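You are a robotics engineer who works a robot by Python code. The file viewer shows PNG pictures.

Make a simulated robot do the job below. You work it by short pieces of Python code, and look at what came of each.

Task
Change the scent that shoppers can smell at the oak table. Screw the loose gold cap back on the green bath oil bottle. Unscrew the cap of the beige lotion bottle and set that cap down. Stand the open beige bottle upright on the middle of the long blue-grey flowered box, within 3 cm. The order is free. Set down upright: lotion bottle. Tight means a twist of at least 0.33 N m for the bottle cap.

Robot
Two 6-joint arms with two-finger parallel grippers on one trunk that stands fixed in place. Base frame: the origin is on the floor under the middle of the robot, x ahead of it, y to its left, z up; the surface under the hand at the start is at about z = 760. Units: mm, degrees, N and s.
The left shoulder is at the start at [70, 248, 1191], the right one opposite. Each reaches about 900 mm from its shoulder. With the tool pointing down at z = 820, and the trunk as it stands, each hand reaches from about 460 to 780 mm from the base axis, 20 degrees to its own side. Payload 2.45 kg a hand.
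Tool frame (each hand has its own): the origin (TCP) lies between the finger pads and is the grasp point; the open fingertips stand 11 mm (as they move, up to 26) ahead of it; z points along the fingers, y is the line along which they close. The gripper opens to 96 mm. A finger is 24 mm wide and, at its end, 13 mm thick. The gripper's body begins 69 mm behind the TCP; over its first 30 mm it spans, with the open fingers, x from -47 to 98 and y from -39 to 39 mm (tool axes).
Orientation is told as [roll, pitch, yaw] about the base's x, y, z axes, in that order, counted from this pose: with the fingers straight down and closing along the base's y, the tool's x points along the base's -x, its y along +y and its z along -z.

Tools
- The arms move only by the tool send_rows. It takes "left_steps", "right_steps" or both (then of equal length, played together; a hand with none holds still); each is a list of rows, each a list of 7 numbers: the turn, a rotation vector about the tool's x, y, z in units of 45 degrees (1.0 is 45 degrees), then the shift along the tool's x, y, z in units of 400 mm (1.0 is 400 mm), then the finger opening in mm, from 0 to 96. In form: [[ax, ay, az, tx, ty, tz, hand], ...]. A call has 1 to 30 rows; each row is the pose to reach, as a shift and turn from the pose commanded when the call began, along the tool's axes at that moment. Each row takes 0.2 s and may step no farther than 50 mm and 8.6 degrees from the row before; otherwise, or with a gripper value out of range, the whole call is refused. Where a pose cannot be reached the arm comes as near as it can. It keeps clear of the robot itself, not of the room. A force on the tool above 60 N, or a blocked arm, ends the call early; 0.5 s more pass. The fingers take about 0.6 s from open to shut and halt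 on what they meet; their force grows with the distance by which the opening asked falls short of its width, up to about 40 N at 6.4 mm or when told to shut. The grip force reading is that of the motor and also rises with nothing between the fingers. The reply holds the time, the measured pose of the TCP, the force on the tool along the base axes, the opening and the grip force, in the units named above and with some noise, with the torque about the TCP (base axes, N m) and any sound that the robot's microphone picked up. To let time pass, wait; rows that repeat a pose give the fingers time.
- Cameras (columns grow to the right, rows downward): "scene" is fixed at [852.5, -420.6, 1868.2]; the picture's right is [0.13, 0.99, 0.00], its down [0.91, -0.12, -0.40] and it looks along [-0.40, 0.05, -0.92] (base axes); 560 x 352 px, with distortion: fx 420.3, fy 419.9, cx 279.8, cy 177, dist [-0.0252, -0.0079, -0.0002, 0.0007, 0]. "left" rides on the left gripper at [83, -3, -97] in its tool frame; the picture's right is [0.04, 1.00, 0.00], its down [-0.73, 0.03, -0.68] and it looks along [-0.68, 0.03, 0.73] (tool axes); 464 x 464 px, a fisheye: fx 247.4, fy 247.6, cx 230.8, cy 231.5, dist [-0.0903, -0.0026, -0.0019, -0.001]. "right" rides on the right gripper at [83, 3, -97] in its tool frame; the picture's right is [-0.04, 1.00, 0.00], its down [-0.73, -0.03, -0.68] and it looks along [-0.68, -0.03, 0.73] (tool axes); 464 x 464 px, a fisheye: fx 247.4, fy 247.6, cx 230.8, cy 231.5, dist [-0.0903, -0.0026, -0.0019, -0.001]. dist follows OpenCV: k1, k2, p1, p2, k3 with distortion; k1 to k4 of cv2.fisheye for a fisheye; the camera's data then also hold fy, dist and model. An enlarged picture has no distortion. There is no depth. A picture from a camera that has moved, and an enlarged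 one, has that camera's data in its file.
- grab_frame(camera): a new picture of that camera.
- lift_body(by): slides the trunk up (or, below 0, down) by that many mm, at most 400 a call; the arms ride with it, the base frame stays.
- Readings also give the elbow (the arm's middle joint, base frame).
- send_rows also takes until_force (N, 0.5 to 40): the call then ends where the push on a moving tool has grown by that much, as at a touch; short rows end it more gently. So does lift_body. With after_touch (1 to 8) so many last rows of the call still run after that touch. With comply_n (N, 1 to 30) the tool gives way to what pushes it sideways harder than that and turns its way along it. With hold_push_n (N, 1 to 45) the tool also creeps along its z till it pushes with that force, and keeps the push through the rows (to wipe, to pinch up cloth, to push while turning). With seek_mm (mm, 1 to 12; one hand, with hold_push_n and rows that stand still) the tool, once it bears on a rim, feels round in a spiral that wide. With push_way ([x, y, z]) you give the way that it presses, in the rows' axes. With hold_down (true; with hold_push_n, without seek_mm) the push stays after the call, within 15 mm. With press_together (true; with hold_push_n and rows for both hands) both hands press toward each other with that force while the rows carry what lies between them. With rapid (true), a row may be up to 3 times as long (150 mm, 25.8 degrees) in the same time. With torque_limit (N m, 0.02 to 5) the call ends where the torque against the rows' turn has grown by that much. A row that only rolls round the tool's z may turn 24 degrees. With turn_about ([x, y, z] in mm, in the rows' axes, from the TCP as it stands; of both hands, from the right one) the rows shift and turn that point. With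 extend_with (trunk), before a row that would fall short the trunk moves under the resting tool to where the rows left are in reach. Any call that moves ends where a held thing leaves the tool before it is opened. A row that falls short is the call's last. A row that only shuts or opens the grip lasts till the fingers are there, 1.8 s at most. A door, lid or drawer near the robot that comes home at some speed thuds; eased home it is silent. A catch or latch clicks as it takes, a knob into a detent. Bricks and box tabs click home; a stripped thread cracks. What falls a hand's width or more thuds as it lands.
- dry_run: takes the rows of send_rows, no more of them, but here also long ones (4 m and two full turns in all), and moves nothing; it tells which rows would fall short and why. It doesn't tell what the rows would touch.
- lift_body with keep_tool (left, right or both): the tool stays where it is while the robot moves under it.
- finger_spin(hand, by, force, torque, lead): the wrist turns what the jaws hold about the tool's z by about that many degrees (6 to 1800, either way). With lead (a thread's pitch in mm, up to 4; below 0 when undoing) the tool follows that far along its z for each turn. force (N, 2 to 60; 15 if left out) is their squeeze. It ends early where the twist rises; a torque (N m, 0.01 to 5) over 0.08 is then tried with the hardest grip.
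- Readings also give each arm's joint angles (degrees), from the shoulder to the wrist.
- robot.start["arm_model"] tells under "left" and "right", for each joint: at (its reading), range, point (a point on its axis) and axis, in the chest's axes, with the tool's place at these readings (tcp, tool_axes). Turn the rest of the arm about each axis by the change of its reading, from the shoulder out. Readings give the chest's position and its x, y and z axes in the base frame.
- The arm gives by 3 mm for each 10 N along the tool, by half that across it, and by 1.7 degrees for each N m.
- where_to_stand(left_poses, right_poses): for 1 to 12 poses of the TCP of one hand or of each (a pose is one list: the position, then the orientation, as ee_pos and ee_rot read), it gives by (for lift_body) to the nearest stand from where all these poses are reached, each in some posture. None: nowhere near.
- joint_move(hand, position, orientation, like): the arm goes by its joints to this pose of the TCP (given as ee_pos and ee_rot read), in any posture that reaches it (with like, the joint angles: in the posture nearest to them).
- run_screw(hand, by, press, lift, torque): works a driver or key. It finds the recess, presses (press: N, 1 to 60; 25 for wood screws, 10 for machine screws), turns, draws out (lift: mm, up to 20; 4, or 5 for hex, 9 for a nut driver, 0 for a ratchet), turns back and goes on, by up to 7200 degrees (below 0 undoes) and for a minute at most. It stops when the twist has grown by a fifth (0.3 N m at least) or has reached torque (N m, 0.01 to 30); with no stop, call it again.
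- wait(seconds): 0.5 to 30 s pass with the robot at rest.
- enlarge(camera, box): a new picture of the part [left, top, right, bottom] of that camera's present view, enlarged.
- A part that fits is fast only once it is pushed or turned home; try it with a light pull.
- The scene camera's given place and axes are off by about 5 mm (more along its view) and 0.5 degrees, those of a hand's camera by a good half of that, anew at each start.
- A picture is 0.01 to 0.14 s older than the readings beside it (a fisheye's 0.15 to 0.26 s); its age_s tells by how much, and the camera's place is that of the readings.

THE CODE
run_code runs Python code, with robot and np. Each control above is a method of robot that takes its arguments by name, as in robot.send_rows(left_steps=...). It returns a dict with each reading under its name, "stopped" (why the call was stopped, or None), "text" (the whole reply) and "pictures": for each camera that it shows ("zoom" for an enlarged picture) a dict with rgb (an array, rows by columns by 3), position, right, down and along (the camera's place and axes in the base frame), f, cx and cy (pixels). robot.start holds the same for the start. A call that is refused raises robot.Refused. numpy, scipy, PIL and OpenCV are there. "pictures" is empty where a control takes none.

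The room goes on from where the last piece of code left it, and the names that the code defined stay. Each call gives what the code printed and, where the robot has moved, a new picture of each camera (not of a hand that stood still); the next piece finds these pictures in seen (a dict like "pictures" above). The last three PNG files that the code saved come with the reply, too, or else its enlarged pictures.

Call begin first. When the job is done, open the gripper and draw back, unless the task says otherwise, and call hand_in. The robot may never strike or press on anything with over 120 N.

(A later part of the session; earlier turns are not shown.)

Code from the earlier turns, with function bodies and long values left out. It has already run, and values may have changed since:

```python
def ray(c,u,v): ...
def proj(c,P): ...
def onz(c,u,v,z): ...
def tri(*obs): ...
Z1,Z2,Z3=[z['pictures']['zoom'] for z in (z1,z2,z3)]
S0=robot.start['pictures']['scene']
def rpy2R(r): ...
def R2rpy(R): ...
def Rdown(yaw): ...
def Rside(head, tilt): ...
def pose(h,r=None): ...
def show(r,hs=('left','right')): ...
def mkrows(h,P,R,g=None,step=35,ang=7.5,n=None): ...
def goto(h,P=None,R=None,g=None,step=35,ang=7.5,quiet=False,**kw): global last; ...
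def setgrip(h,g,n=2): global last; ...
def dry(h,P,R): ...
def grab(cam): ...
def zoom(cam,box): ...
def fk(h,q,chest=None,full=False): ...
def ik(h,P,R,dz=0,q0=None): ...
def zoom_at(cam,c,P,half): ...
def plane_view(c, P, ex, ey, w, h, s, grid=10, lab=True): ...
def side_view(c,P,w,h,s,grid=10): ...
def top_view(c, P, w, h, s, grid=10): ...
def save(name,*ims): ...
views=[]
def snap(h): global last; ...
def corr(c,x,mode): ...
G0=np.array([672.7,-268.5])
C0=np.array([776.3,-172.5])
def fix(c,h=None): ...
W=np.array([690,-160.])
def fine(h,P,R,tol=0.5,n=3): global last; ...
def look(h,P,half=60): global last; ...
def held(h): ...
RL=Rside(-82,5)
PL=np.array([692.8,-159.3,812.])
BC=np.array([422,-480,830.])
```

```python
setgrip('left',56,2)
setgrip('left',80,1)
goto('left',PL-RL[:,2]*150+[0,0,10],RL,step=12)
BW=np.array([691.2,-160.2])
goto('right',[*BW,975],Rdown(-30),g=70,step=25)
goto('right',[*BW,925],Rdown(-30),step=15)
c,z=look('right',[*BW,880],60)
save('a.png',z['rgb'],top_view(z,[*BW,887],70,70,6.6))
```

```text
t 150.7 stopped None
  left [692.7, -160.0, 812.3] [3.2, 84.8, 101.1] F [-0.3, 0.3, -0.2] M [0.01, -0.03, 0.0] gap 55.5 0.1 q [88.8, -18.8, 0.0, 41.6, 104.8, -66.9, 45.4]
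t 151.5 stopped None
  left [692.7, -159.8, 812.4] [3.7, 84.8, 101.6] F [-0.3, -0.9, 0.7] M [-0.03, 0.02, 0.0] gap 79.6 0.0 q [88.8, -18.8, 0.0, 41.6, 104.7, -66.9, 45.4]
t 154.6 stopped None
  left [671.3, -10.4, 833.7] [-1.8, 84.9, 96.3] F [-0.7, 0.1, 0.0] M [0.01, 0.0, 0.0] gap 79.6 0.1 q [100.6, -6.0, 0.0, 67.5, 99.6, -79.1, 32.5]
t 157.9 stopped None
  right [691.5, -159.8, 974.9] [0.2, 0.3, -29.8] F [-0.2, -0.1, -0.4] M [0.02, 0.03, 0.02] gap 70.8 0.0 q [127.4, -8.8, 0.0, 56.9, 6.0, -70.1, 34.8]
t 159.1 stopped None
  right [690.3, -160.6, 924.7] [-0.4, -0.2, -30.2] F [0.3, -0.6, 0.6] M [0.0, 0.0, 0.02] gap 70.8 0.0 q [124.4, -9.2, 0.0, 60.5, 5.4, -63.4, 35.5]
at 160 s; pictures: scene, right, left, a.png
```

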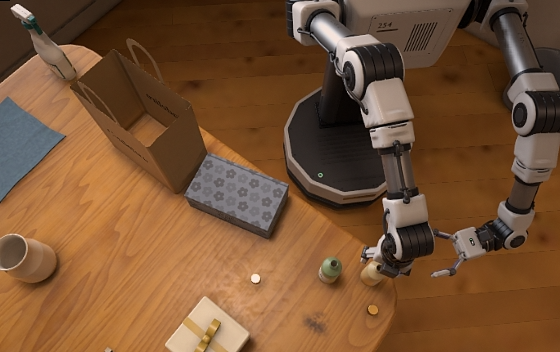

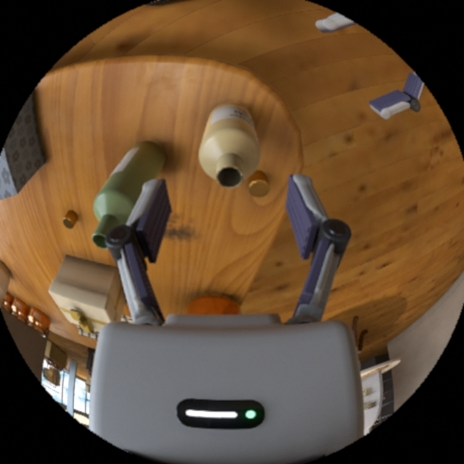

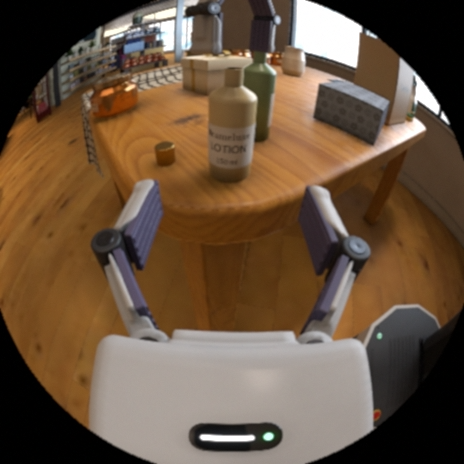

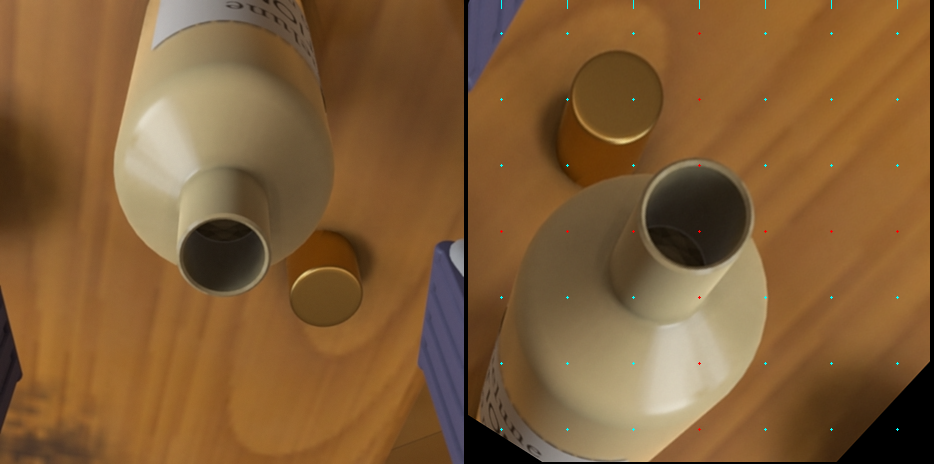

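```python
BW=np.array([692.6,-159.7])
goto('right',[*BW,845],Rdown(-30),g=66,step=8,until_force=5)
fine('right',[*BW,845],Rdown(-30),tol=0.8)
setgrip('right',54,1)
setgrip('right',0,3)
last=robot.wait(seconds=1);show(last,('right',))
for dz in (4,4,4):
    last=robot.send_rows(right_steps=[[0,0,0,0,0,-dz/400,0]]*3);show(last,('right',))
    if not held('right'): break
```

```text
t 163.2 stopped None
  right [693.1, -160.2, 846.3] [0.3, 0.1, -29.8] F [1.1, 0.2, 0.5] M [0.01, -0.01, 0.02] gap 66.5 0.1 q [117.6, -9.2, 0.0, 61.9, 5.3, -55.2, 34.9]
t 164.9 stopped None
  right [695.1, -159.7, 843.6] [0.1, 0.2, -29.9] F [-0.1, 0.1, -0.8] M [0.01, 0.01, -0.03] gap 66.5 0.0 q [117.0, -9.1, 0.0, 60.5, 5.1, -56.1, 35.1]
t 165.5 stopped None
  right [695.2, -159.4, 844.0] [0.0, 0.2, -29.9] F [0.5, -0.5, 0.4] M [0.01, 0.04, 0.0] gap 54.3 0.3 q [116.9, -9.1, 0.0, 60.4, 5.1, -56.2, 35.0]
t 166.7 stopped None
  right [694.9, -159.8, 844.1] [0.3, -0.2, -29.9] F [-0.5, -0.7, 0.1] M [-0.02, 0.0, -0.04] gap 46.4 40.2 q [117.2, -9.1, 0.0, 61.0, 5.1, -55.6, 35.1]
t 167.7 stopped None
  right [694.7, -159.7, 844.1] [0.2, -0.1, -29.9] F [0.9, -0.3, -0.5] M [0.01, -0.02, 0.01] gap 46.4 39.6 q [117.2, -9.1, 0.0, 61.0, 5.1, -55.6, 35.1]
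t 168.4 stopped None
  right [692.8, -159.4, 848.1] [0.2, -0.1, -29.9] F [-0.3, 0.3, -0.8] M [-0.02, 0.0, -0.01] gap 46.4 40.2 q [117.5, -9.1, 0.0, 60.9, 5.1, -56.1, 35.1]
t 169.3 stopped None
  right [693.9, -160.6, 852.8] [0.2, -0.1, -29.9] F [0.6, 0.5, -0.6] M [0.02, 0.05, 0.03] gap 46.4 40.3 q [118.0, -9.1, 0.0, 60.9, 5.2, -56.4, 35.0]
t 170.1 stopped None
  right [694.1, -160.1, 856.5] [0.2, -0.1, -29.9] F [0.6, -0.6, -0.7] M [0.01, 0.0, -0.03] gap 46.4 39.8 q [118.3, -9.1, 0.0, 60.9, 5.2, -56.8, 35.0]
at 170 s; pictures: scene, right
```

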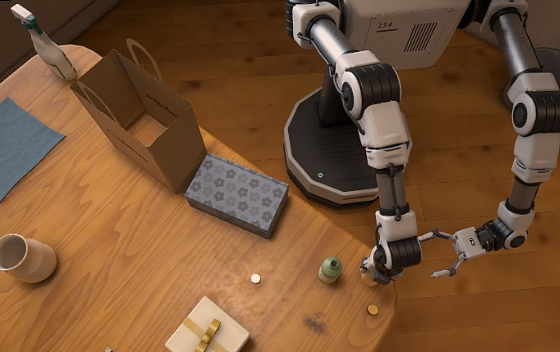

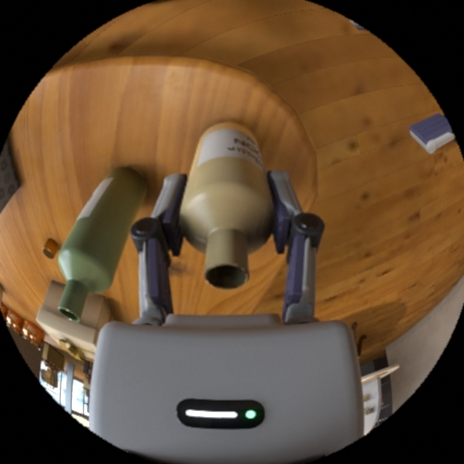

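```python
for P in [(650,-172,866),(600,-205,866),(570,-275,866)]:
    goto('right',P,Rdown(-30),step=12)
    if not held('right'): break
else:
    last=robot.lift_body(by=70);show(last);print(last['chest position'])
    dry('right',[422,-482,935],Rdown(-30))
```

```text
t 171.4 stopped None
  right [649.5, -171.8, 866.4] [-0.3, 0.0, -30.3] F [0.9, 0.0, -1.9] M [0.04, 0.0, -0.03] gap 46.4 39.9 q [126.0, -9.3, 0.0, 76.1, 6.8, -49.7, 33.4]
t 172.8 stopped None
  right [601.6, -204.3, 866.3] [-0.2, 0.1, -29.8] F [0.7, 0.3, -1.7] M [-0.01, 0.0, 0.06] gap 46.4 39.9 q [132.2, -6.2, 0.0, 90.9, 6.2, -41.3, 29.8]
t 174.8 stopped None
  right [569.6, -276.5, 863.7] [0.4, -0.3, -29.8] F [0.0, 0.6, -2.4] M [-0.01, 0.0, -0.02] gap 46.4 39.7 q [135.7, 4.6, 0.0, 99.5, -5.2, -35.5, 30.9]
t 176.2 stopped None
  left [673.3, -11.1, 904.1] [-1.2, 84.8, 96.8] F [-0.8, 0.8, -0.2] M [0.03, -0.01, 0.02] gap 79.6 0.1 q [100.5, -6.0, 0.0, 67.2, 99.5, -79.1, 32.7]
  right [569.4, -275.0, 934.8] [0.4, -0.3, -29.8] F [0.2, -0.4, -0.7] M [0.0, 0.02, 0.01] gap 46.4 39.9 q [135.6, 4.6, 0.0, 99.5, -5.2, -35.5, 30.8]
[6.4, -0.5, 1131.7]
every row is in reach
at 176 s; pictures: scene, right, left
```

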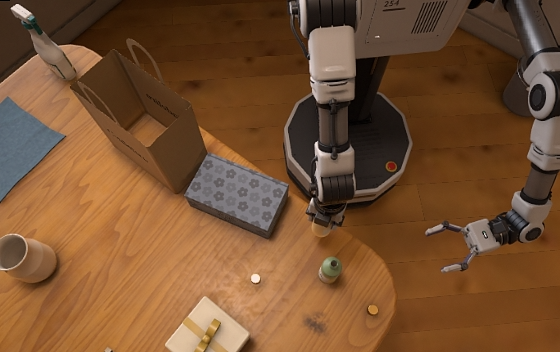

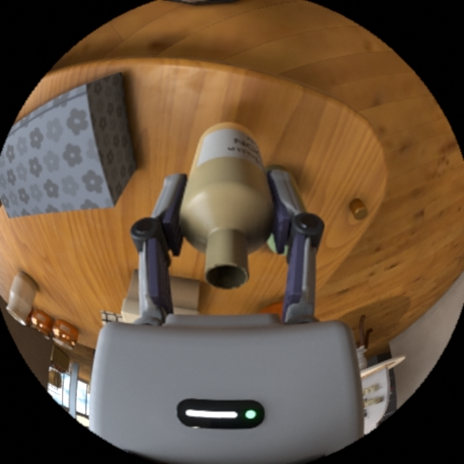

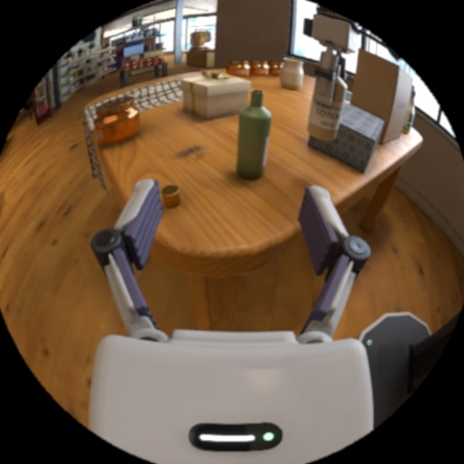

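```python
cR,_=look('right',[480,-380,830],60)
V3=fix(views[3]);V7=fix(views[7])
print(tri((cR,113,207),(V3,223,244),(V7,1295-936,151)))
print(tri((cR,86,84),(V3,155,268),(V7,1299-936,236)))
print(tri((cR,113,207),(Z2,361,292)),tri((cR,86,84),(Z2,422,159)))
save('a.png',*[top_view(cR,[422,-482,z],320,340,1.4,20) for z in (820,830,840)])
```

```text
(array([ 559.1, -403.9,  840.5]), [9.5, 11.3, 12.7])
(array([ 434.5, -345.9,  838.5]), [4.0, 3.2, 5.5])
(array([ 553. , -410.4,  849.4]), [3.3, 3.3]) (array([ 434.5, -342. ,  841.7]), [4.0, 4.0])
at 177 s; pictures: scene, a.png
```

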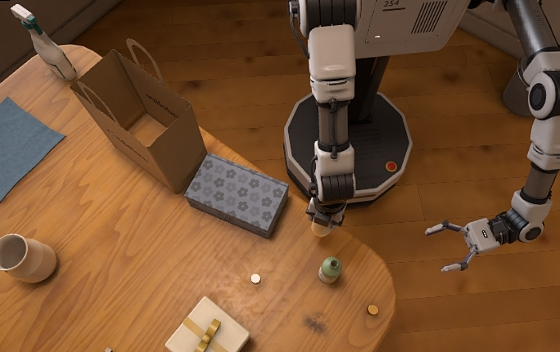

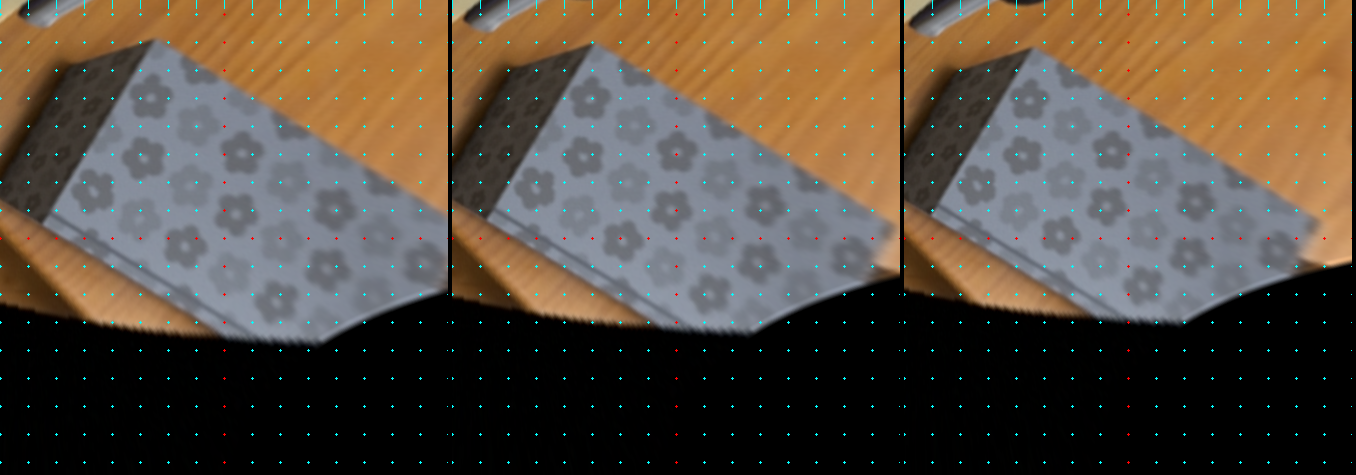

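```python
goto('right',[568,-280,955],Rdown(-30),step=10)
if held('right'): goto('right',[480,-420,955],Rdown(-30),step=12)
pts=fk('right',last['right_joint angles'],full=True);print(np.round(pts))
```

```text
t 177.8 stopped None
  right [566.4, -278.5, 955.1] [0.1, 0.4, -30.2] F [0.5, -0.6, -1.6] M [0.01, 0.02, 0.0] gap 46.4 39.7 q [137.9, 5.1, 0.0, 99.3, -5.5, -38.7, 31.2]
t 181.7 stopped None
  right [480.0, -421.5, 955.5] [-0.1, -0.3, -30.2] F [-0.3, 0.8, -2.1] M [0.0, 0.01, -0.03] gap 46.4 39.9 q [149.5, 36.0, 0.0, 111.6, -48.4, -42.9, 49.1]
[[  69. -177. 1131.]
 [  69. -249. 1131.]
 [ 116. -315. 1210.]
 [ 250. -470. 1378.]
 [ 337. -465. 1319.]
 [ 474. -420. 1165.]
 [ 475. -420. 1110.]
 [ 476. -421.  959.]]
at 182 s; pictures: scene, right
```

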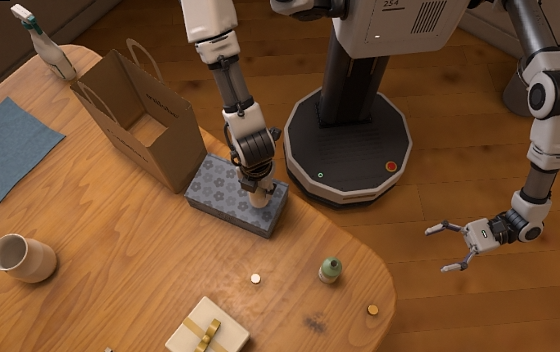

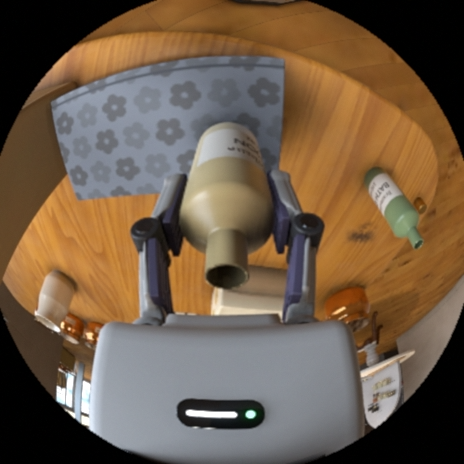

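```python
cS,_=look('right',[437,-481,840],60)
for z in (835,840,845):
    cs=[onz(cS,*p,z) for p in [(284,58),(52,103),(77,199)]]
    print(z,np.round(cs),((cs[0]+cs[2])/2).round(1))
print(tri((cR,86,84),(cS,284,58)),tri((cR,8,217),(cS,77,199)))
goto('right',[437,-481,950],Rdown(-30),step=10)
```

```text
835 [[ 438. -337.  835.]
 [ 314. -550.  835.]
 [ 432. -624.  835.]] [ 435.  -480.7  835. ]
840 [[ 438. -338.  840.]
 [ 316. -546.  840.]
 [ 432. -618.  840.]] [ 434.5 -478.3  840. ]
845 [[ 437. -339.  845.]
 [ 318. -542.  845.]
 [ 431. -613.  845.]] [ 434.  -475.9  845. ]
(array([ 438.1, -339.4,  842.9]), [1.1, 1.1]) (array([ 431.8, -617.1,  841.6]), [0.5, 0.5])
t 184.3 stopped None
  right [438.9, -481.0, 949.6] [0.0, -0.1, -29.9] F [-0.3, -0.8, -1.7] M [-0.04, -0.01, 0.02] gap 46.4 39.6 q [158.6, 55.5, 0.0, 113.7, -66.6, -56.7, 53.3]
at 184 s; pictures: scene, right, 215_zoom.png
```

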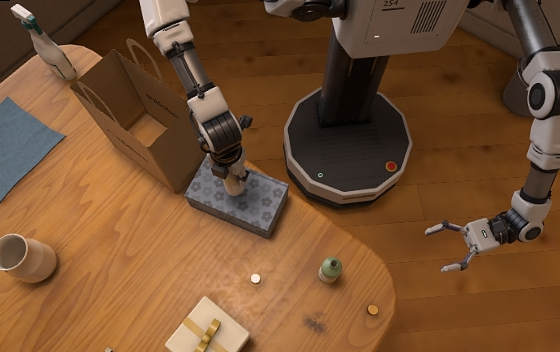

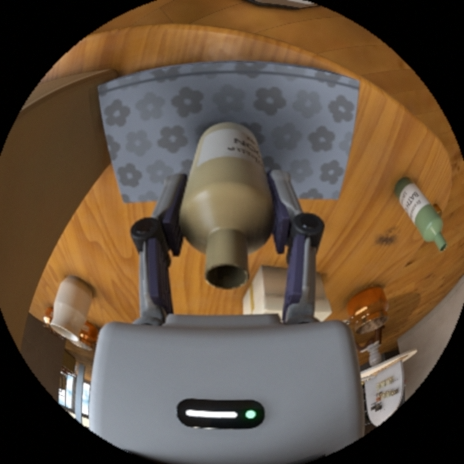

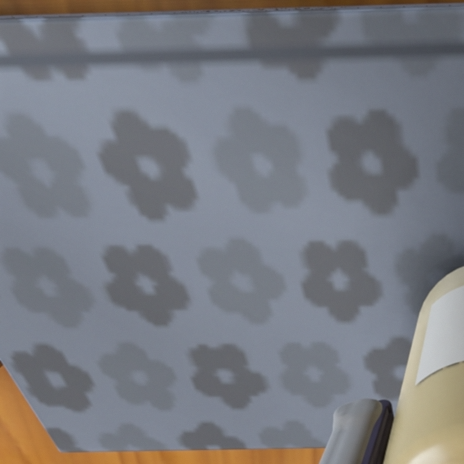

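```python
goto('right',[436.5,-479,938],Rdown(-30),step=6,until_force=3)
goto('right',[436.5,-479,918],Rdown(-30),step=1.2,until_force=2.5)
last=robot.wait(seconds=0.6);show(last,('right',))
if last['right_ee_pos'][2]<932 and last['right_ee_pos'][2]>919.5:
    setgrip('right',52,2)
    setgrip('right',70,2)
    p,R=pose('right')
    goto('right',p+[0,0,40],R,step=6,until_force=4)
```

```text
t 185.5 stopped None
  right [437.3, -478.8, 937.7] [0.0, 0.0, -29.9] F [-0.2, 0.6, -1.8] M [-0.01, 0.03, -0.02] gap 46.4 40.0 q [157.4, 56.0, 0.0, 114.4, -68.1, -55.6, 54.5]
t 188.1 stopped stopped in row 11 (right hand): the force on the tool changed by as much as was asked; the commanded pose now lies on the row's line, as far along as the tool got
  right [435.7, -478.3, 929.5] [0.0, 0.0, -29.9] F [0.0, 0.4, -2.0] M [0.01, -0.01, 0.03] gap 46.4 40.1 q [156.2, 56.1, 0.0, 114.6, -69.0, -54.4, 55.1]
t 188.7 stopped None
  right [435.7, -478.2, 929.6] [0.0, 0.0, -29.9] F [0.2, 0.0, -2.2] M [-0.01, 0.0, -0.01] gap 46.4 39.8 q [156.2, 56.1, 0.0, 114.6, -69.0, -54.4, 55.1]
t 189.4 stopped None
  right [436.0, -478.5, 929.1] [0.0, 0.0, -29.9] F [0.3, 0.2, 0.2] M [-0.03, 0.03, 0.01] gap 52.0 0.1 q [156.0, 56.0, 0.0, 114.4, -68.8, -54.3, 54.9]
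t 190.5 stopped None
  right [435.8, -478.3, 929.3] [0.0, 0.1, -29.9] F [-0.9, -0.1, -0.5] M [0.0, 0.01, 0.02] gap 69.8 0.2 q [156.0, 56.0, 0.0, 114.4, -68.7, -54.4, 54.8]
t 192.5 stopped None
  right [434.4, -477.0, 969.1] [0.0, 0.1, -29.9] F [-0.5, -0.2, -0.5] M [0.0, 0.01, -0.02] gap 69.8 0.0 q [161.7, 55.2, 0.0, 114.0, -65.0, -59.4, 52.8]
at 193 s; pictures: scene, right
```

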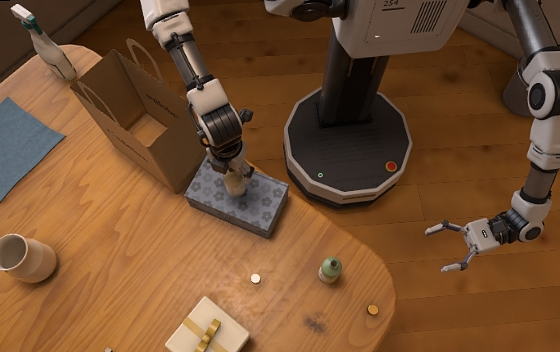

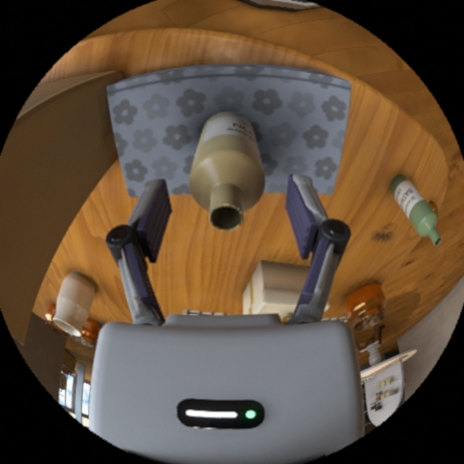

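```python
last=robot.lift_body(by=55);show(last,('right',))
cT,zT=look('right',[435,-478,900],120)
save('a.png',top_view(cT,[435,-478,843],320,340,1.5,20))
goto('right',[640,-300,1020],Rdown(0),step=20)
last=robot.lift_body(by=-135,keep_tool='both');show(last);print(last['chest position'])
for pitch in (-7,-9,-11):
    dry('right',[776.3,-172.5,790],rpy2R([0,pitch,0]))
```

```text
t 193.8 stopped None
  right [435.1, -478.8, 1024.5] [0.0, 0.1, -29.9] F [0.5, 0.5, 0.5] M [0.0, -0.02, -0.02] gap 69.8 0.1 q [162.1, 55.2, 0.0, 113.9, -64.7, -59.8, 52.6]
t 198.3 stopped None
  right [641.7, -300.5, 1018.9] [0.1, -0.1, -0.1] F [0.9, 0.6, 0.1] M [0.02, 0.0, 0.0] gap 69.8 0.0 q [130.5, 6.3, 0.0, 79.6, -5.3, -50.5, -1.3]
t 201.0 stopped None
  left [670.8, -11.9, 959.2] [-1.8, 84.9, 96.3] F [-0.5, 0.2, 0.0] M [0.01, 0.0, -0.02] gap 79.6 0.1 q [117.7, -6.7, 0.0, 77.8, 99.5, -79.6, 39.5]
  right [641.9, -300.8, 1018.8] [0.1, -0.1, -0.1] F [0.1, 0.4, 0.9] M [0.02, 0.04, -0.02] gap 69.8 0.0 q [139.6, 5.8, 0.0, 71.8, -4.9, -67.4, -1.8]
[3.8, -0.7, 1054.1]
every row is in reach
every row is in reach
every row is in reach
at 201 s; pictures: scene, right, left, a.png
```

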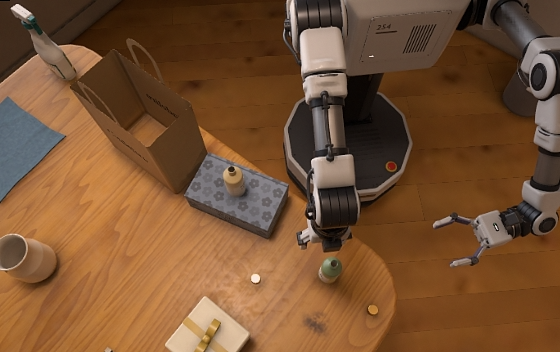

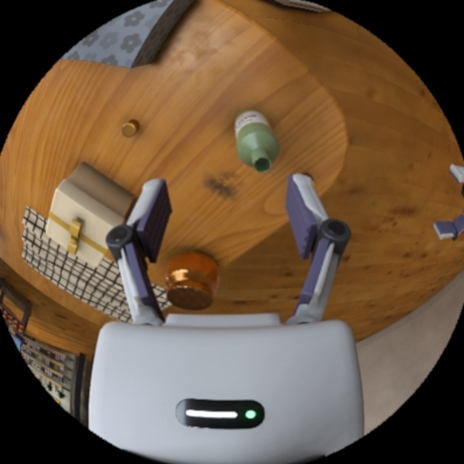

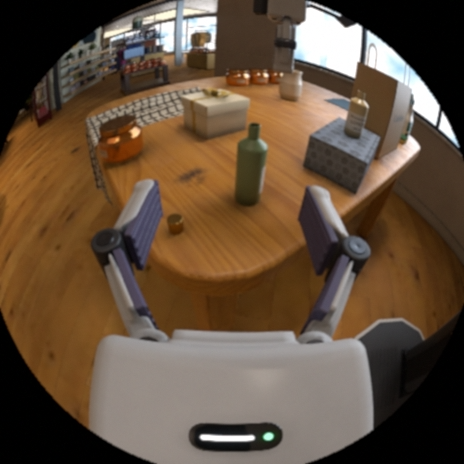

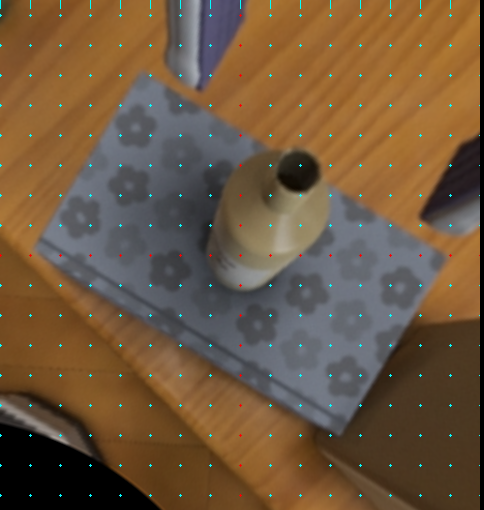

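```python
RC=rpy2R([0,-8,0])
goto('left',[675,20,900],RL,step=20,quiet=True)
goto('right',[720,-175,990],RC,g=46,step=25)
goto('right',[765,-172.5,850],RC,step=15)
goto('right',[770.5,-172.5,820],RC,step=8)
c,z=look('right',[*C0,778],50)
save('a.png',z['rgb'],top_view(z,[*C0,781.6],60,60,7))
```

```text
t 204.0 stopped None
  right [718.8, -174.9, 990.6] [0.0, -7.8, 0.3] F [0.8, 0.0, 0.4] M [0.05, -0.01, -0.02] gap 46.0 0.1 q [128.8, -7.3, 0.0, 56.4, 4.2, -64.2, 4.2]
t 206.9 stopped None
  right [765.4, -172.2, 848.8] [-0.2, -7.7, -0.2] F [0.8, -0.6, 0.4] M [0.02, -0.03, 0.02] gap 46.0 0.1 q [108.8, -6.9, 0.0, 40.5, 1.4, -60.1, 6.3]
t 208.1 stopped None
  right [771.1, -172.6, 821.5] [0.4, -8.4, -0.2] F [0.4, 0.2, 0.4] M [-0.02, 0.01, 0.0] gap 46.0 0.0 q [105.1, -6.7, 0.0, 37.7, 1.3, -58.7, 6.2]
at 209 s; pictures: scene, right, left, a.png
```

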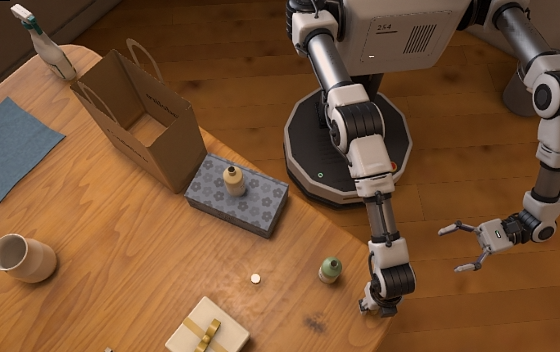

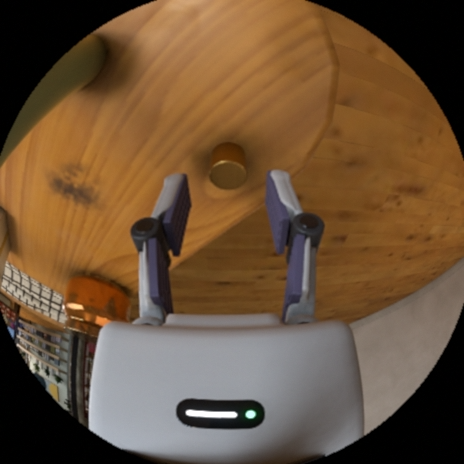

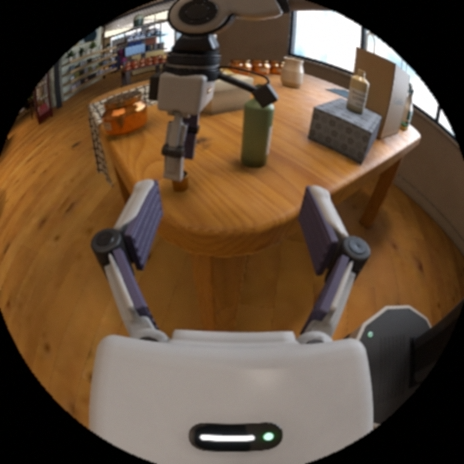

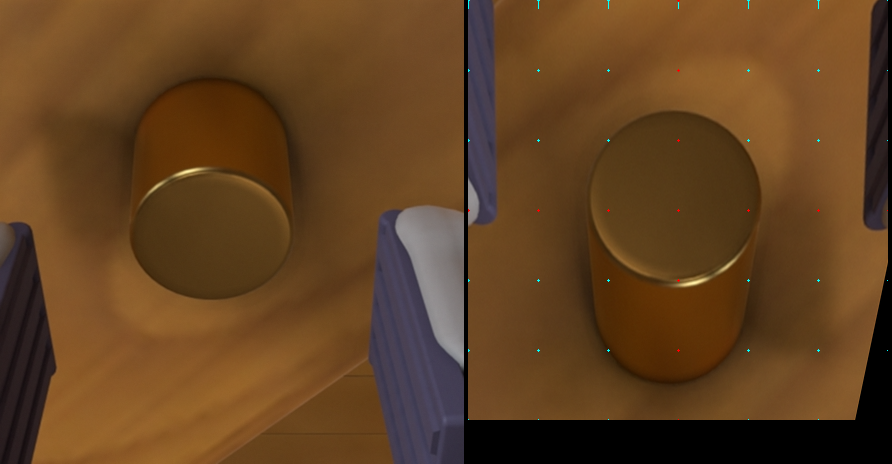

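```python
goto('right',[774.6,-172.2,790.5],RC,g=40,step=5,until_force=4)
fine('right',[774.6,-172.2,790.5],RC,tol=0.9,n=2)
setgrip('right',30,1)
setgrip('right',0,3)
last=robot.wait(seconds=1);show(last,('right',))
p,R=pose('right')
goto('right',p+[0,0,12],R,step=4)
last=robot.wait(seconds=0.5);show(last,('right',))
```

```text
t 211.4 stopped None
  right [773.7, -171.9, 790.9] [-0.2, -7.8, 0.3] F [0.0, 0.1, 0.3] M [-0.02, -0.01, -0.01] gap 40.1 0.0 q [100.2, -6.7, 0.0, 32.7, 0.1, -59.3, 6.3]
t 212.3 stopped None
  right [773.6, -173.4, 789.5] [0.3, -8.3, -0.3] F [-0.3, 0.5, -0.7] M [-0.01, -0.02, 0.02] gap 40.1 0.0 q [100.6, -6.5, 0.0, 33.9, 0.6, -58.1, 6.5]
t 212.8 stopped None
  right [775.0, -172.8, 788.9] [0.3, -8.3, -0.3] F [0.2, 0.1, -0.8] M [0.0, 0.0, -0.02] gap 29.9 0.1 q [100.3, -6.6, 0.0, 33.1, 0.5, -58.6, 6.6]
t 213.8 stopped None
  right [773.2, -171.4, 790.0] [0.3, -8.2, -0.3] F [-0.5, -0.1, 0.5] M [0.02, -0.01, 0.0] gap 25.2 39.9 q [100.5, -6.5, 0.0, 33.4, 0.5, -58.6, 6.5]
t 214.8 stopped None
  right [773.2, -171.4, 789.9] [0.3, -8.2, -0.3] F [0.7, -0.6, -0.2] M [-0.02, 0.0, 0.03] gap 25.2 39.8 q [100.4, -6.5, 0.0, 33.4, 0.5, -58.6, 6.5]
t 216.0 stopped None
  right [775.3, -172.5, 801.3] [0.3, -8.2, -0.3] F [0.2, 0.6, -0.3] M [-0.02, 0.0, 0.0] gap 25.2 39.7 q [101.5, -6.5, 0.0, 33.4, 0.7, -59.5, 6.4]
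t 216.5 stopped None
  right [775.4, -172.5, 801.1] [0.3, -8.2, -0.3] F [0.7, 0.0, -1.0] M [-0.02, -0.04, 0.03] gap 25.2 40.4 q [101.5, -6.5, 0.0, 33.4, 0.7, -59.5, 6.4]
at 216 s; pictures: scene, right
```

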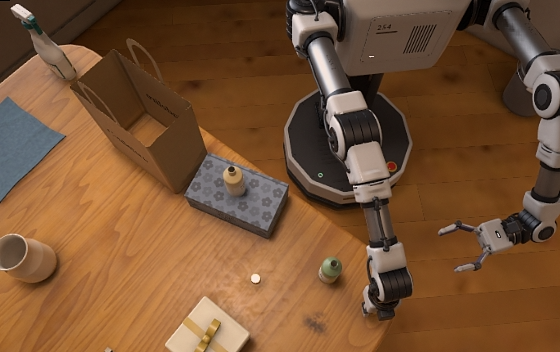

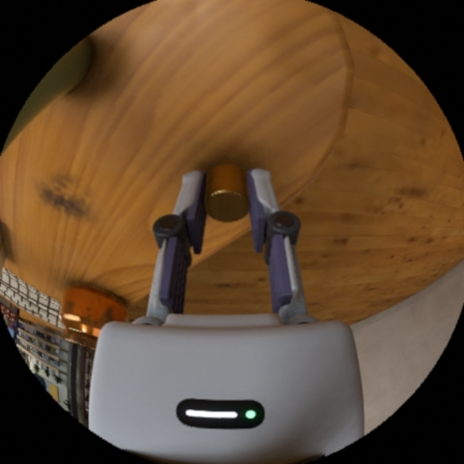

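```python
for P in [(750,-175,880),(735,-180,965),(708,-380,965),(708,-380,803)]:
    goto('right',P,RC,step=18)
    if not held('right'): break
else:
    goto('right',[708,-380,783],RC,step=1.2,until_force=2.5)
    setgrip('right',42,2)
    goto('right',[708,-380,830],RC,step=10)
    goto('right',[710,-380,830],Rdown(0),step=10)
    c,z=look('right',[711,-380,778],50)
    save('a.png',z['rgb'],top_view(z,[711,-380,783.5],60,60,7))
```

```text
t 217.9 stopped None
  right [749.2, -175.8, 879.5] [-0.2, -8.0, 0.3] F [-0.4, 0.1, 0.5] M [-0.01, -0.01, 0.01] gap 25.2 40.0 q [115.8, -7.0, 0.0, 50.1, 2.4, -57.4, 5.1]
t 219.5 stopped None
  right [734.6, -179.1, 966.0] [-0.3, -8.0, -0.2] F [0.2, -0.8, 0.2] M [0.01, 0.0, 0.01] gap 25.2 40.0 q [124.6, -6.8, 0.0, 52.2, 3.1, -63.9, 4.9]
t 223.1 stopped None
  right [709.0, -380.0, 963.8] [0.3, -7.9, 0.0] F [0.2, 0.1, 0.4] M [-0.01, 0.0, 0.0] gap 25.2 40.0 q [128.2, 13.6, 0.0, 58.8, -7.5, -60.7, -8.0]
t 225.3 stopped None
  right [707.9, -379.9, 803.0] [0.3, -8.0, 0.0] F [-0.1, -0.4, 0.4] M [0.0, 0.03, 0.01] gap 25.2 40.1 q [115.0, 14.0, 0.0, 62.8, -5.5, -43.7, -9.4]
t 228.7 stopped stopped in row 15 (right hand): the force on the tool changed by as much as was asked; the commanded pose now lies on the row's line, as far along as the tool got
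  right [708.8, -380.3, 788.8] [-0.2, -7.7, -0.2] F [0.8, 0.0, 0.7] M [0.02, -0.02, -0.02] gap 25.2 40.0 q [113.3, 13.7, 0.0, 62.0, -5.6, -42.9, -9.1]
t 229.5 stopped None
  right [708.0, -380.0, 788.8] [-0.1, -7.7, -0.2] F [0.2, 0.4, 0.4] M [0.03, -0.04, 0.0] gap 42.1 0.1 q [113.4, 13.8, 0.0, 62.2, -5.6, -42.8, -9.2]
t 230.9 stopped None
  right [708.4, -379.8, 830.2] [-0.2, -8.2, 0.4] F [0.0, 1.0, -0.5] M [0.02, 0.01, 0.03] gap 42.1 0.1 q [117.8, 14.0, 0.0, 63.5, -6.5, -45.5, -9.1]
t 231.7 stopped None
  right [710.2, -379.8, 830.2] [0.0, -0.4, -0.1] F [0.6, -0.1, -0.1] M [0.02, 0.01, 0.01] gap 42.1 0.0 q [112.5, 12.8, 0.0, 51.2, -5.4, -60.3, -9.2]
at 232 s; pictures: scene, right, a.png
```

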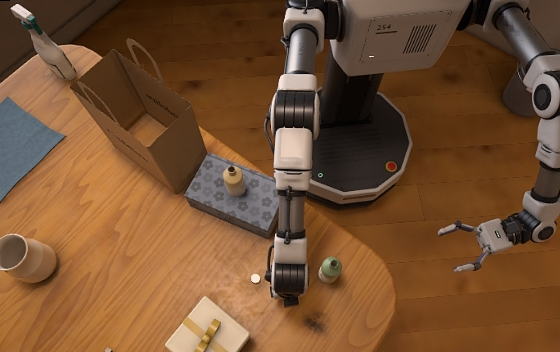

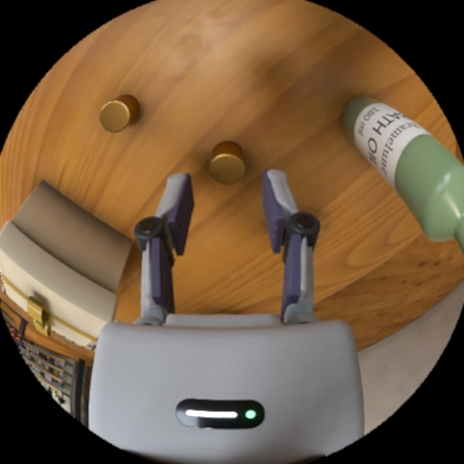

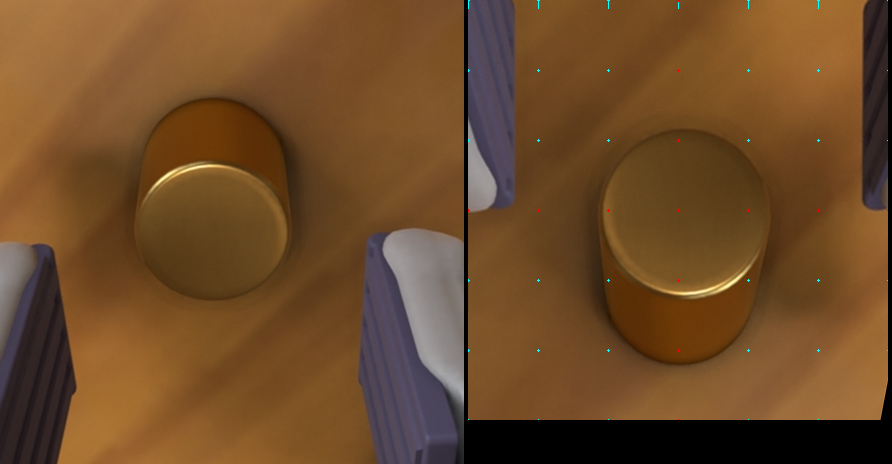

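```python
C1=np.array([710.5,-381.])
goto('right',[710,-380,960],Rdown(0),g=68,step=20)
goto('right',[*G0,955],Rdown(0),step=20)
goto('right',[*G0,935],Rdown(0),step=8)
c,z=look('right',[*G0,900],60)
save('a.png',z['rgb'],top_view(z,[*G0,906],70,70,6.6))
```

```text
t 234.0 stopped None
  right [710.6, -379.2, 960.3] [0.2, -0.2, -0.1] F [-0.3, -0.3, 0.0] M [-0.02, -0.01, 0.01] gap 68.2 0.0 q [121.6, 12.3, 0.0, 45.7, -6.4, -75.0, -8.9]
t 235.9 stopped None
  right [671.2, -269.3, 955.0] [-0.2, 0.4, -0.2] F [0.0, 0.1, 0.8] M [0.01, 0.0, -0.01] gap 68.2 0.1 q [130.9, 2.2, 0.0, 67.4, -1.7, -63.5, -0.8]
t 237.0 stopped None
  right [672.6, -267.9, 936.7] [-0.1, 0.0, -0.1] F [0.5, 0.0, -1.0] M [-0.03, -0.01, -0.02] gap 68.2 0.1 q [129.6, 2.1, 0.0, 68.6, -1.6, -60.6, -0.8]
at 237 s; pictures: scene, right, a.png
```

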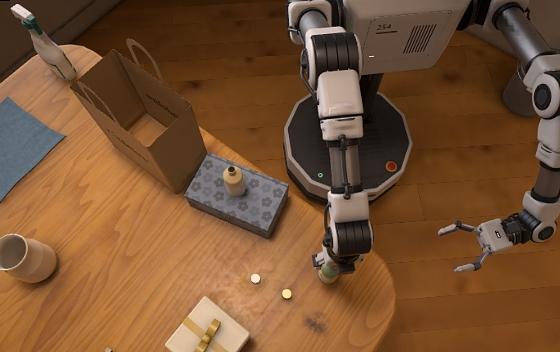

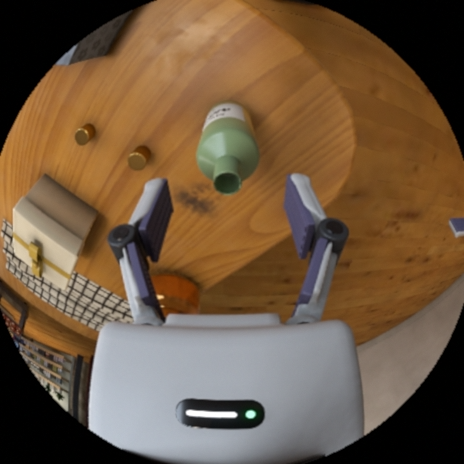

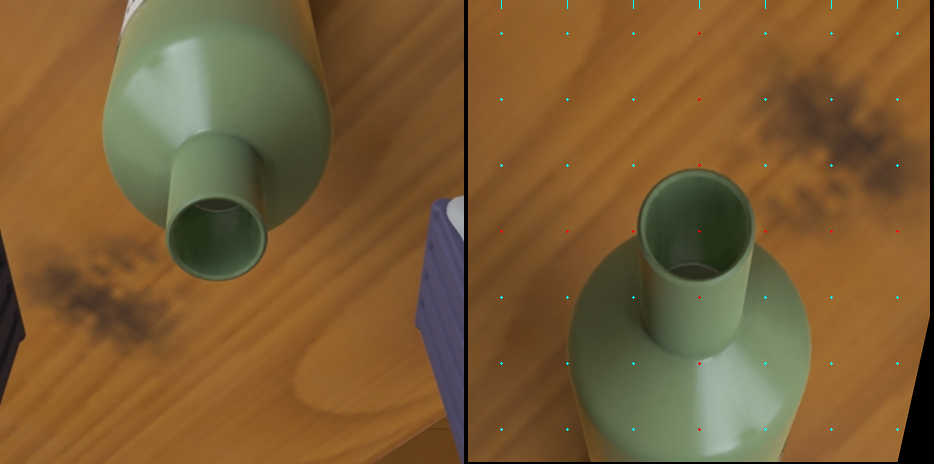

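```python
G1=np.array([673.0,-268.2])
goto('right',[*G1,861],Rdown(0),g=64,step=8,until_force=5)
fine('right',[*G1,861],Rdown(0),tol=1.0,n=2)
setgrip('right',54,1)
setgrip('right',0,3)
last=robot.wait(seconds=1);show(last,('right',))
pg,_=pose('right')
for dz in (4,4,3):
    last=robot.send_rows(right_steps=[[0,0,0,0,0,-dz/400,0]]*3);show(last,('right',))
    if not held('right'): break
else:
    goto('right',[*W,pg[2]+11],Rdown(0),step=10)
    if held('right'):
        goto('right',[*W,pg[2]-6],Rdown(0),step=1.2,until_force=3.5)
        last=robot.wait(seconds=0.6);show(last,('right',))
```

```text
t 241.0 stopped None
  right [672.7, -268.2, 858.5] [-0.1, 0.1, 0.4] F [0.6, -0.5, -0.1] M [0.0, -0.01, -0.01] gap 63.9 0.0 q [123.2, 2.2, 0.0, 70.5, -1.6, -52.5, -1.3]
t 242.5 stopped None
  right [673.6, -268.4, 860.2] [0.0, 0.1, -0.1] F [-0.2, 0.5, -0.2] M [0.0, 0.0, -0.03] gap 63.9 0.0 q [123.3, 2.3, 0.0, 70.5, -1.6, -52.6, -0.9]
t 243.0 stopped None
  right [673.7, -268.6, 860.1] [0.0, -0.5, -0.1] F [-1.7, 0.2, 0.2] M [-0.03, 0.03, -0.01] gap 54.0 0.1 q [123.5, 2.3, 0.0, 71.0, -1.7, -51.9, -0.9]
t 244.4 stopped None
  right [673.6, -268.7, 860.4] [0.1, -0.2, -0.1] F [-0.5, 0.0, -0.8] M [0.0, 0.03, 0.0] gap 47.4 39.9 q [123.5, 2.3, 0.0, 70.7, -1.6, -52.3, -0.9]
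t 245.4 stopped None
  right [673.6, -268.7, 860.4] [0.1, -0.2, -0.1] F [-0.2, 1.0, 1.0] M [-0.01, 0.06, -0.01] gap 47.4 40.4 q [123.5, 2.3, 0.0, 70.7, -1.6, -52.3, -0.9]
t 246.5 stopped None
  right [672.4, -270.5, 862.7] [0.1, -0.2, -0.1] F [0.8, 0.2, -1.9] M [0.01, -0.01, 0.01] gap 47.4 39.6 q [123.7, 2.4, 0.0, 70.6, -1.7, -52.6, -0.9]
t 247.3 stopped None
  right [672.1, -270.6, 868.8] [0.1, -0.3, -0.1] F [-0.6, -0.3, -1.8] M [0.0, -0.01, 0.03] gap 47.4 39.9 q [124.2, 2.4, 0.0, 70.7, -1.7, -53.0, -0.9]
t 248.0 stopped None
  right [671.8, -269.6, 872.4] [0.1, -0.3, -0.1] F [0.7, 0.3, -2.1] M [0.02, 0.0, 0.03] gap 47.4 39.8 q [124.6, 2.4, 0.0, 70.9, -1.7, -53.3, -0.9]
t 250.8 stopped None
  right [691.1, -158.6, 870.5] [0.3, -0.2, 0.1] F [0.1, 0.2, -2.4] M [0.01, 0.0, 0.03] gap 47.4 39.9 q [120.7, -9.2, 0.0, 61.9, 5.8, -58.2, 4.9]
t 253.6 stopped stopped in row 12 (right hand): the force on the tool changed by as much as was asked; the commanded pose now lies on the row's line, as far along as the tool got
  right [690.3, -160.6, 860.7] [-0.2, 0.0, -0.1] F [0.2, -0.2, -0.7] M [0.0, -0.01, 0.0] gap 47.4 39.7 q [119.8, -9.3, 0.0, 62.0, 5.2, -57.5, 5.3]
t 254.2 stopped None
  right [690.2, -160.6, 860.7] [-0.2, 0.0, -0.1] F [-0.1, -0.5, -0.9] M [-0.03, -0.01, -0.01] gap 47.4 39.1 q [119.8, -9.3, 0.0, 62.0, 5.2, -57.4, 5.3]
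at 254 s; pictures: scene, right
```

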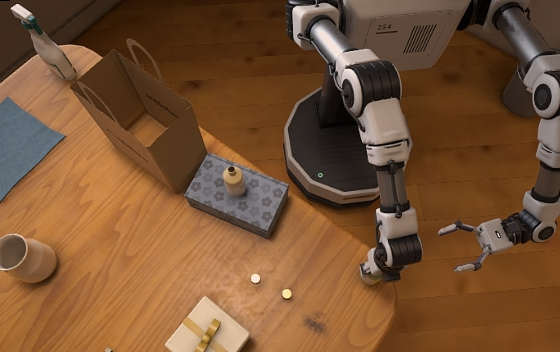

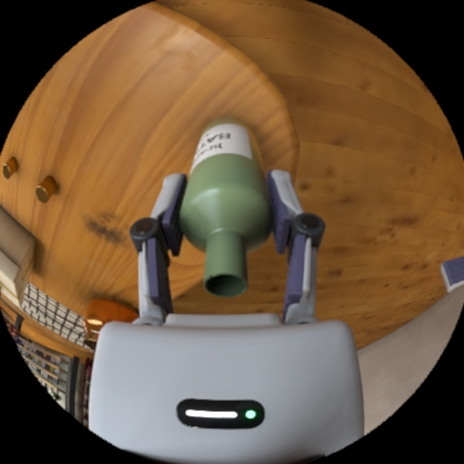

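```python
setgrip('right',53,2)
setgrip('right',66,1)
goto('right',[690.2,-160.6,950],Rdown(0),step=8,until_force=5)
c,z=look('right',[690,-160.5,900],60)
GW=np.array([689.8,-160.4])
PL=np.array([*GW,822.])+[1.0,0,0]
goto('left',PL-RL[:,2]*130,RL,g=84,step=20)
goto('left',PL-RL[:,2]*60,RL,step=12)
cl,zl=look('left',[*GW,840],120)
save('a.png',top_view(z,[*GW,907],70,70,6.6),side_view(zl,[*GW,845],130,170,4))
```

```text
t 255.2 stopped None
  right [689.9, -160.8, 860.7] [-0.2, 0.1, -0.1] F [0.2, 0.3, -0.1] M [0.01, 0.0, -0.01] gap 53.0 0.1 q [119.9, -9.2, 0.0, 62.0, 5.2, -57.5, 5.3]
t 255.8 stopped None
  right [690.3, -160.5, 860.9] [-0.2, 0.1, 0.0] F [0.1, -0.6, 0.1] M [-0.01, 0.03, 0.02] gap 65.5 0.0 q [119.8, -9.3, 0.0, 61.8, 5.2, -57.7, 5.4]
t 260.0 stopped None
  right [689.8, -160.8, 950.9] [-0.2, 0.1, 0.0] F [0.5, 0.4, 0.4] M [-0.03, 0.0, 0.02] gap 65.5 0.0 q [126.6, -9.0, 0.0, 58.8, 5.6, -67.5, 5.2]
t 261.8 stopped None
  left [672.5, -33.3, 834.2] [-1.0, 85.0, 96.9] F [-0.6, -0.1, 0.3] M [-0.01, 0.0, 0.02] gap 83.4 0.0 q [101.2, -8.5, 0.0, 67.1, 101.8, -78.1, 33.4]
t 263.4 stopped None
  left [682.8, -102.3, 826.5] [-0.9, 84.9, 97.0] F [0.1, -0.2, 0.0] M [-0.01, -0.02, 0.02] gap 83.4 0.1 q [97.4, -14.9, 0.0, 57.9, 105.9, -73.3, 37.9]
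at 264 s; pictures: scene, right, left, a.png
```

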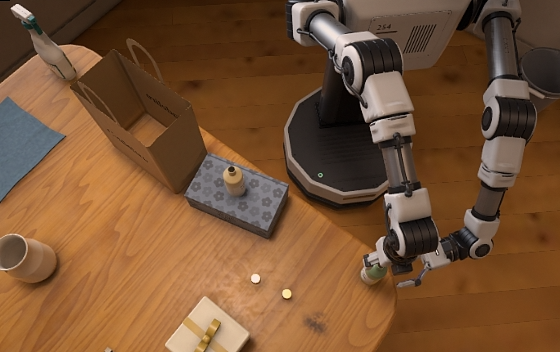

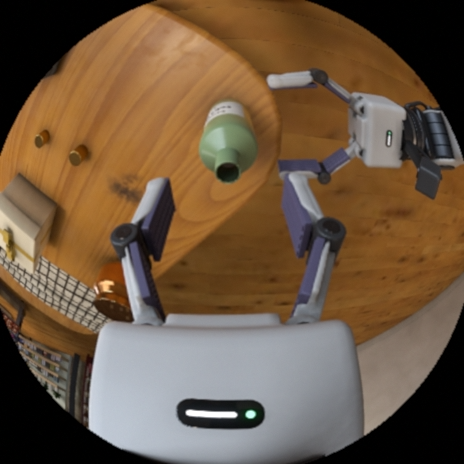

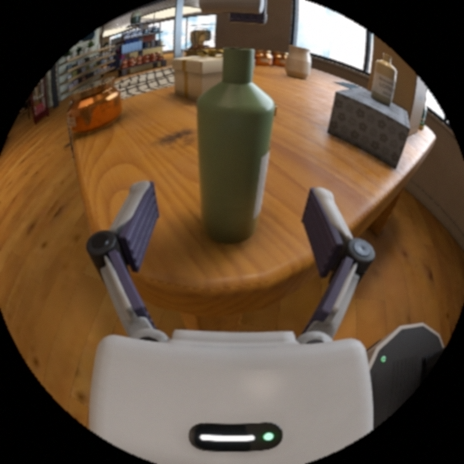

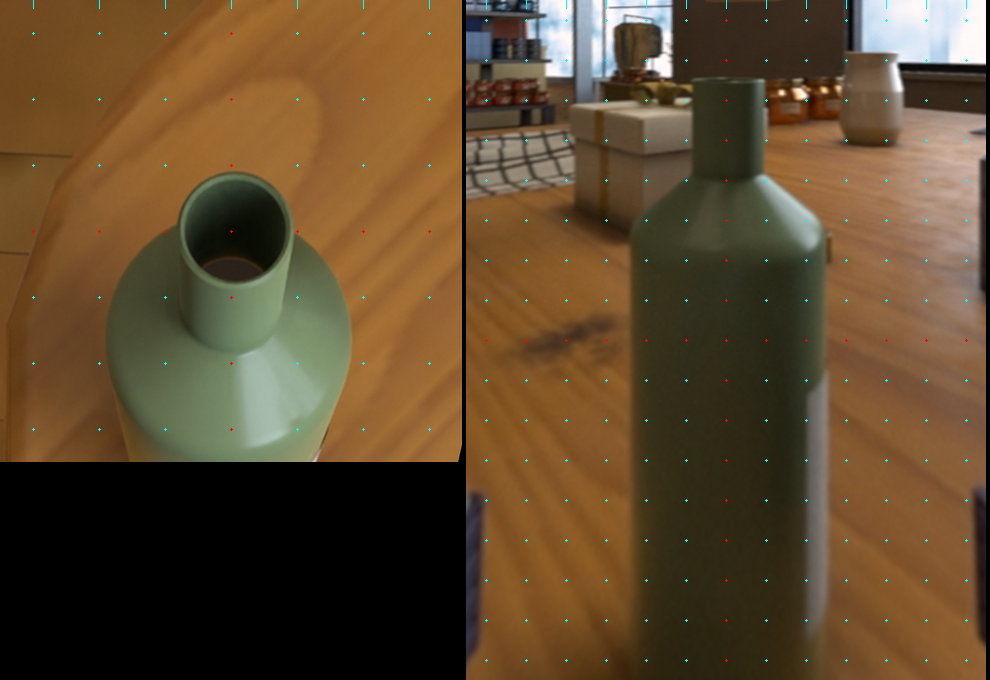

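```python
PL=np.array([691.0,-160.4,822.])
goto('left',PL,RL,g=76,step=8,until_force=5)
fine('left',PL,RL,tol=0.7)
setgrip('left',56,2)
setgrip('left',47,2)
setgrip('left',0,3)
last=robot.wait(seconds=1);show(last)
# two looks at the mouth from crossed directions
M=[]
for yaw in (0,90):
    goto('right',[690,-160.5,945],Rdown(yaw),step=10,quiet=True)
    c,z=look('right',[690,-160.5,905],45);M.append(z)
save('a.png',*[top_view(z,[690,-160.5,907],40,40,10) for z in M])
```

```text
t 266.8 stopped None
  left [690.6, -160.2, 823.0] [1.9, 85.3, 99.8] F [0.1, -0.5, 0.0] M [0.02, 0.01, -0.01] gap 75.7 0.1 q [92.1, -19.3, 0.0, 45.8, 106.6, -67.8, 44.0]
t 268.6 stopped None
  left [690.0, -161.2, 822.1] [-3.4, 84.8, 94.5] F [-0.7, -0.1, 0.1] M [-0.01, -0.03, -0.02] gap 75.7 0.1 q [92.2, -19.5, 0.0, 46.0, 106.5, -67.3, 43.7]
t 269.4 stopped None
  left [689.7, -160.9, 822.4] [-2.5, 84.7, 95.3] F [0.3, -0.1, 0.3] M [-0.01, -0.02, -0.02] gap 55.8 0.0 q [92.4, -19.5, 0.0, 46.3, 106.6, -67.4, 43.6]
t 270.6 stopped None
  left [690.4, -161.4, 822.2] [-2.0, 84.7, 95.8] F [-0.7, -0.3, -0.2] M [-0.02, -0.02, -0.01] gap 46.9 0.8 q [92.2, -19.5, 0.0, 45.7, 106.4, -67.2, 44.0]
t 271.6 stopped None
  left [690.4, -161.0, 822.2] [-2.0, 85.0, 96.1] F [0.9, -1.0, 1.2] M [-0.03, -0.07, -0.04] gap 46.9 37.0 q [92.1, -19.4, 0.0, 45.7, 106.4, -67.4, 43.9]
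t 272.6 stopped None
  left [690.4, -161.0, 822.2] [-2.0, 85.0, 96.1] F [1.0, -0.6, 2.1] M [-0.05, -0.03, 0.01] gap 46.9 37.3 q [92.1, -19.4, 0.0, 45.7, 106.4, -67.4, 43.9]
  right [689.6, -162.0, 950.1] [-0.2, 0.1, 0.0] F [0.6, -0.4, -0.3] M [0.02, 0.02, -0.03] gap 65.5 0.0 q [126.6, -9.0, 0.0, 58.7, 5.6, -67.6, 5.2]
at 277 s; pictures: scene, right, left, a.png
```

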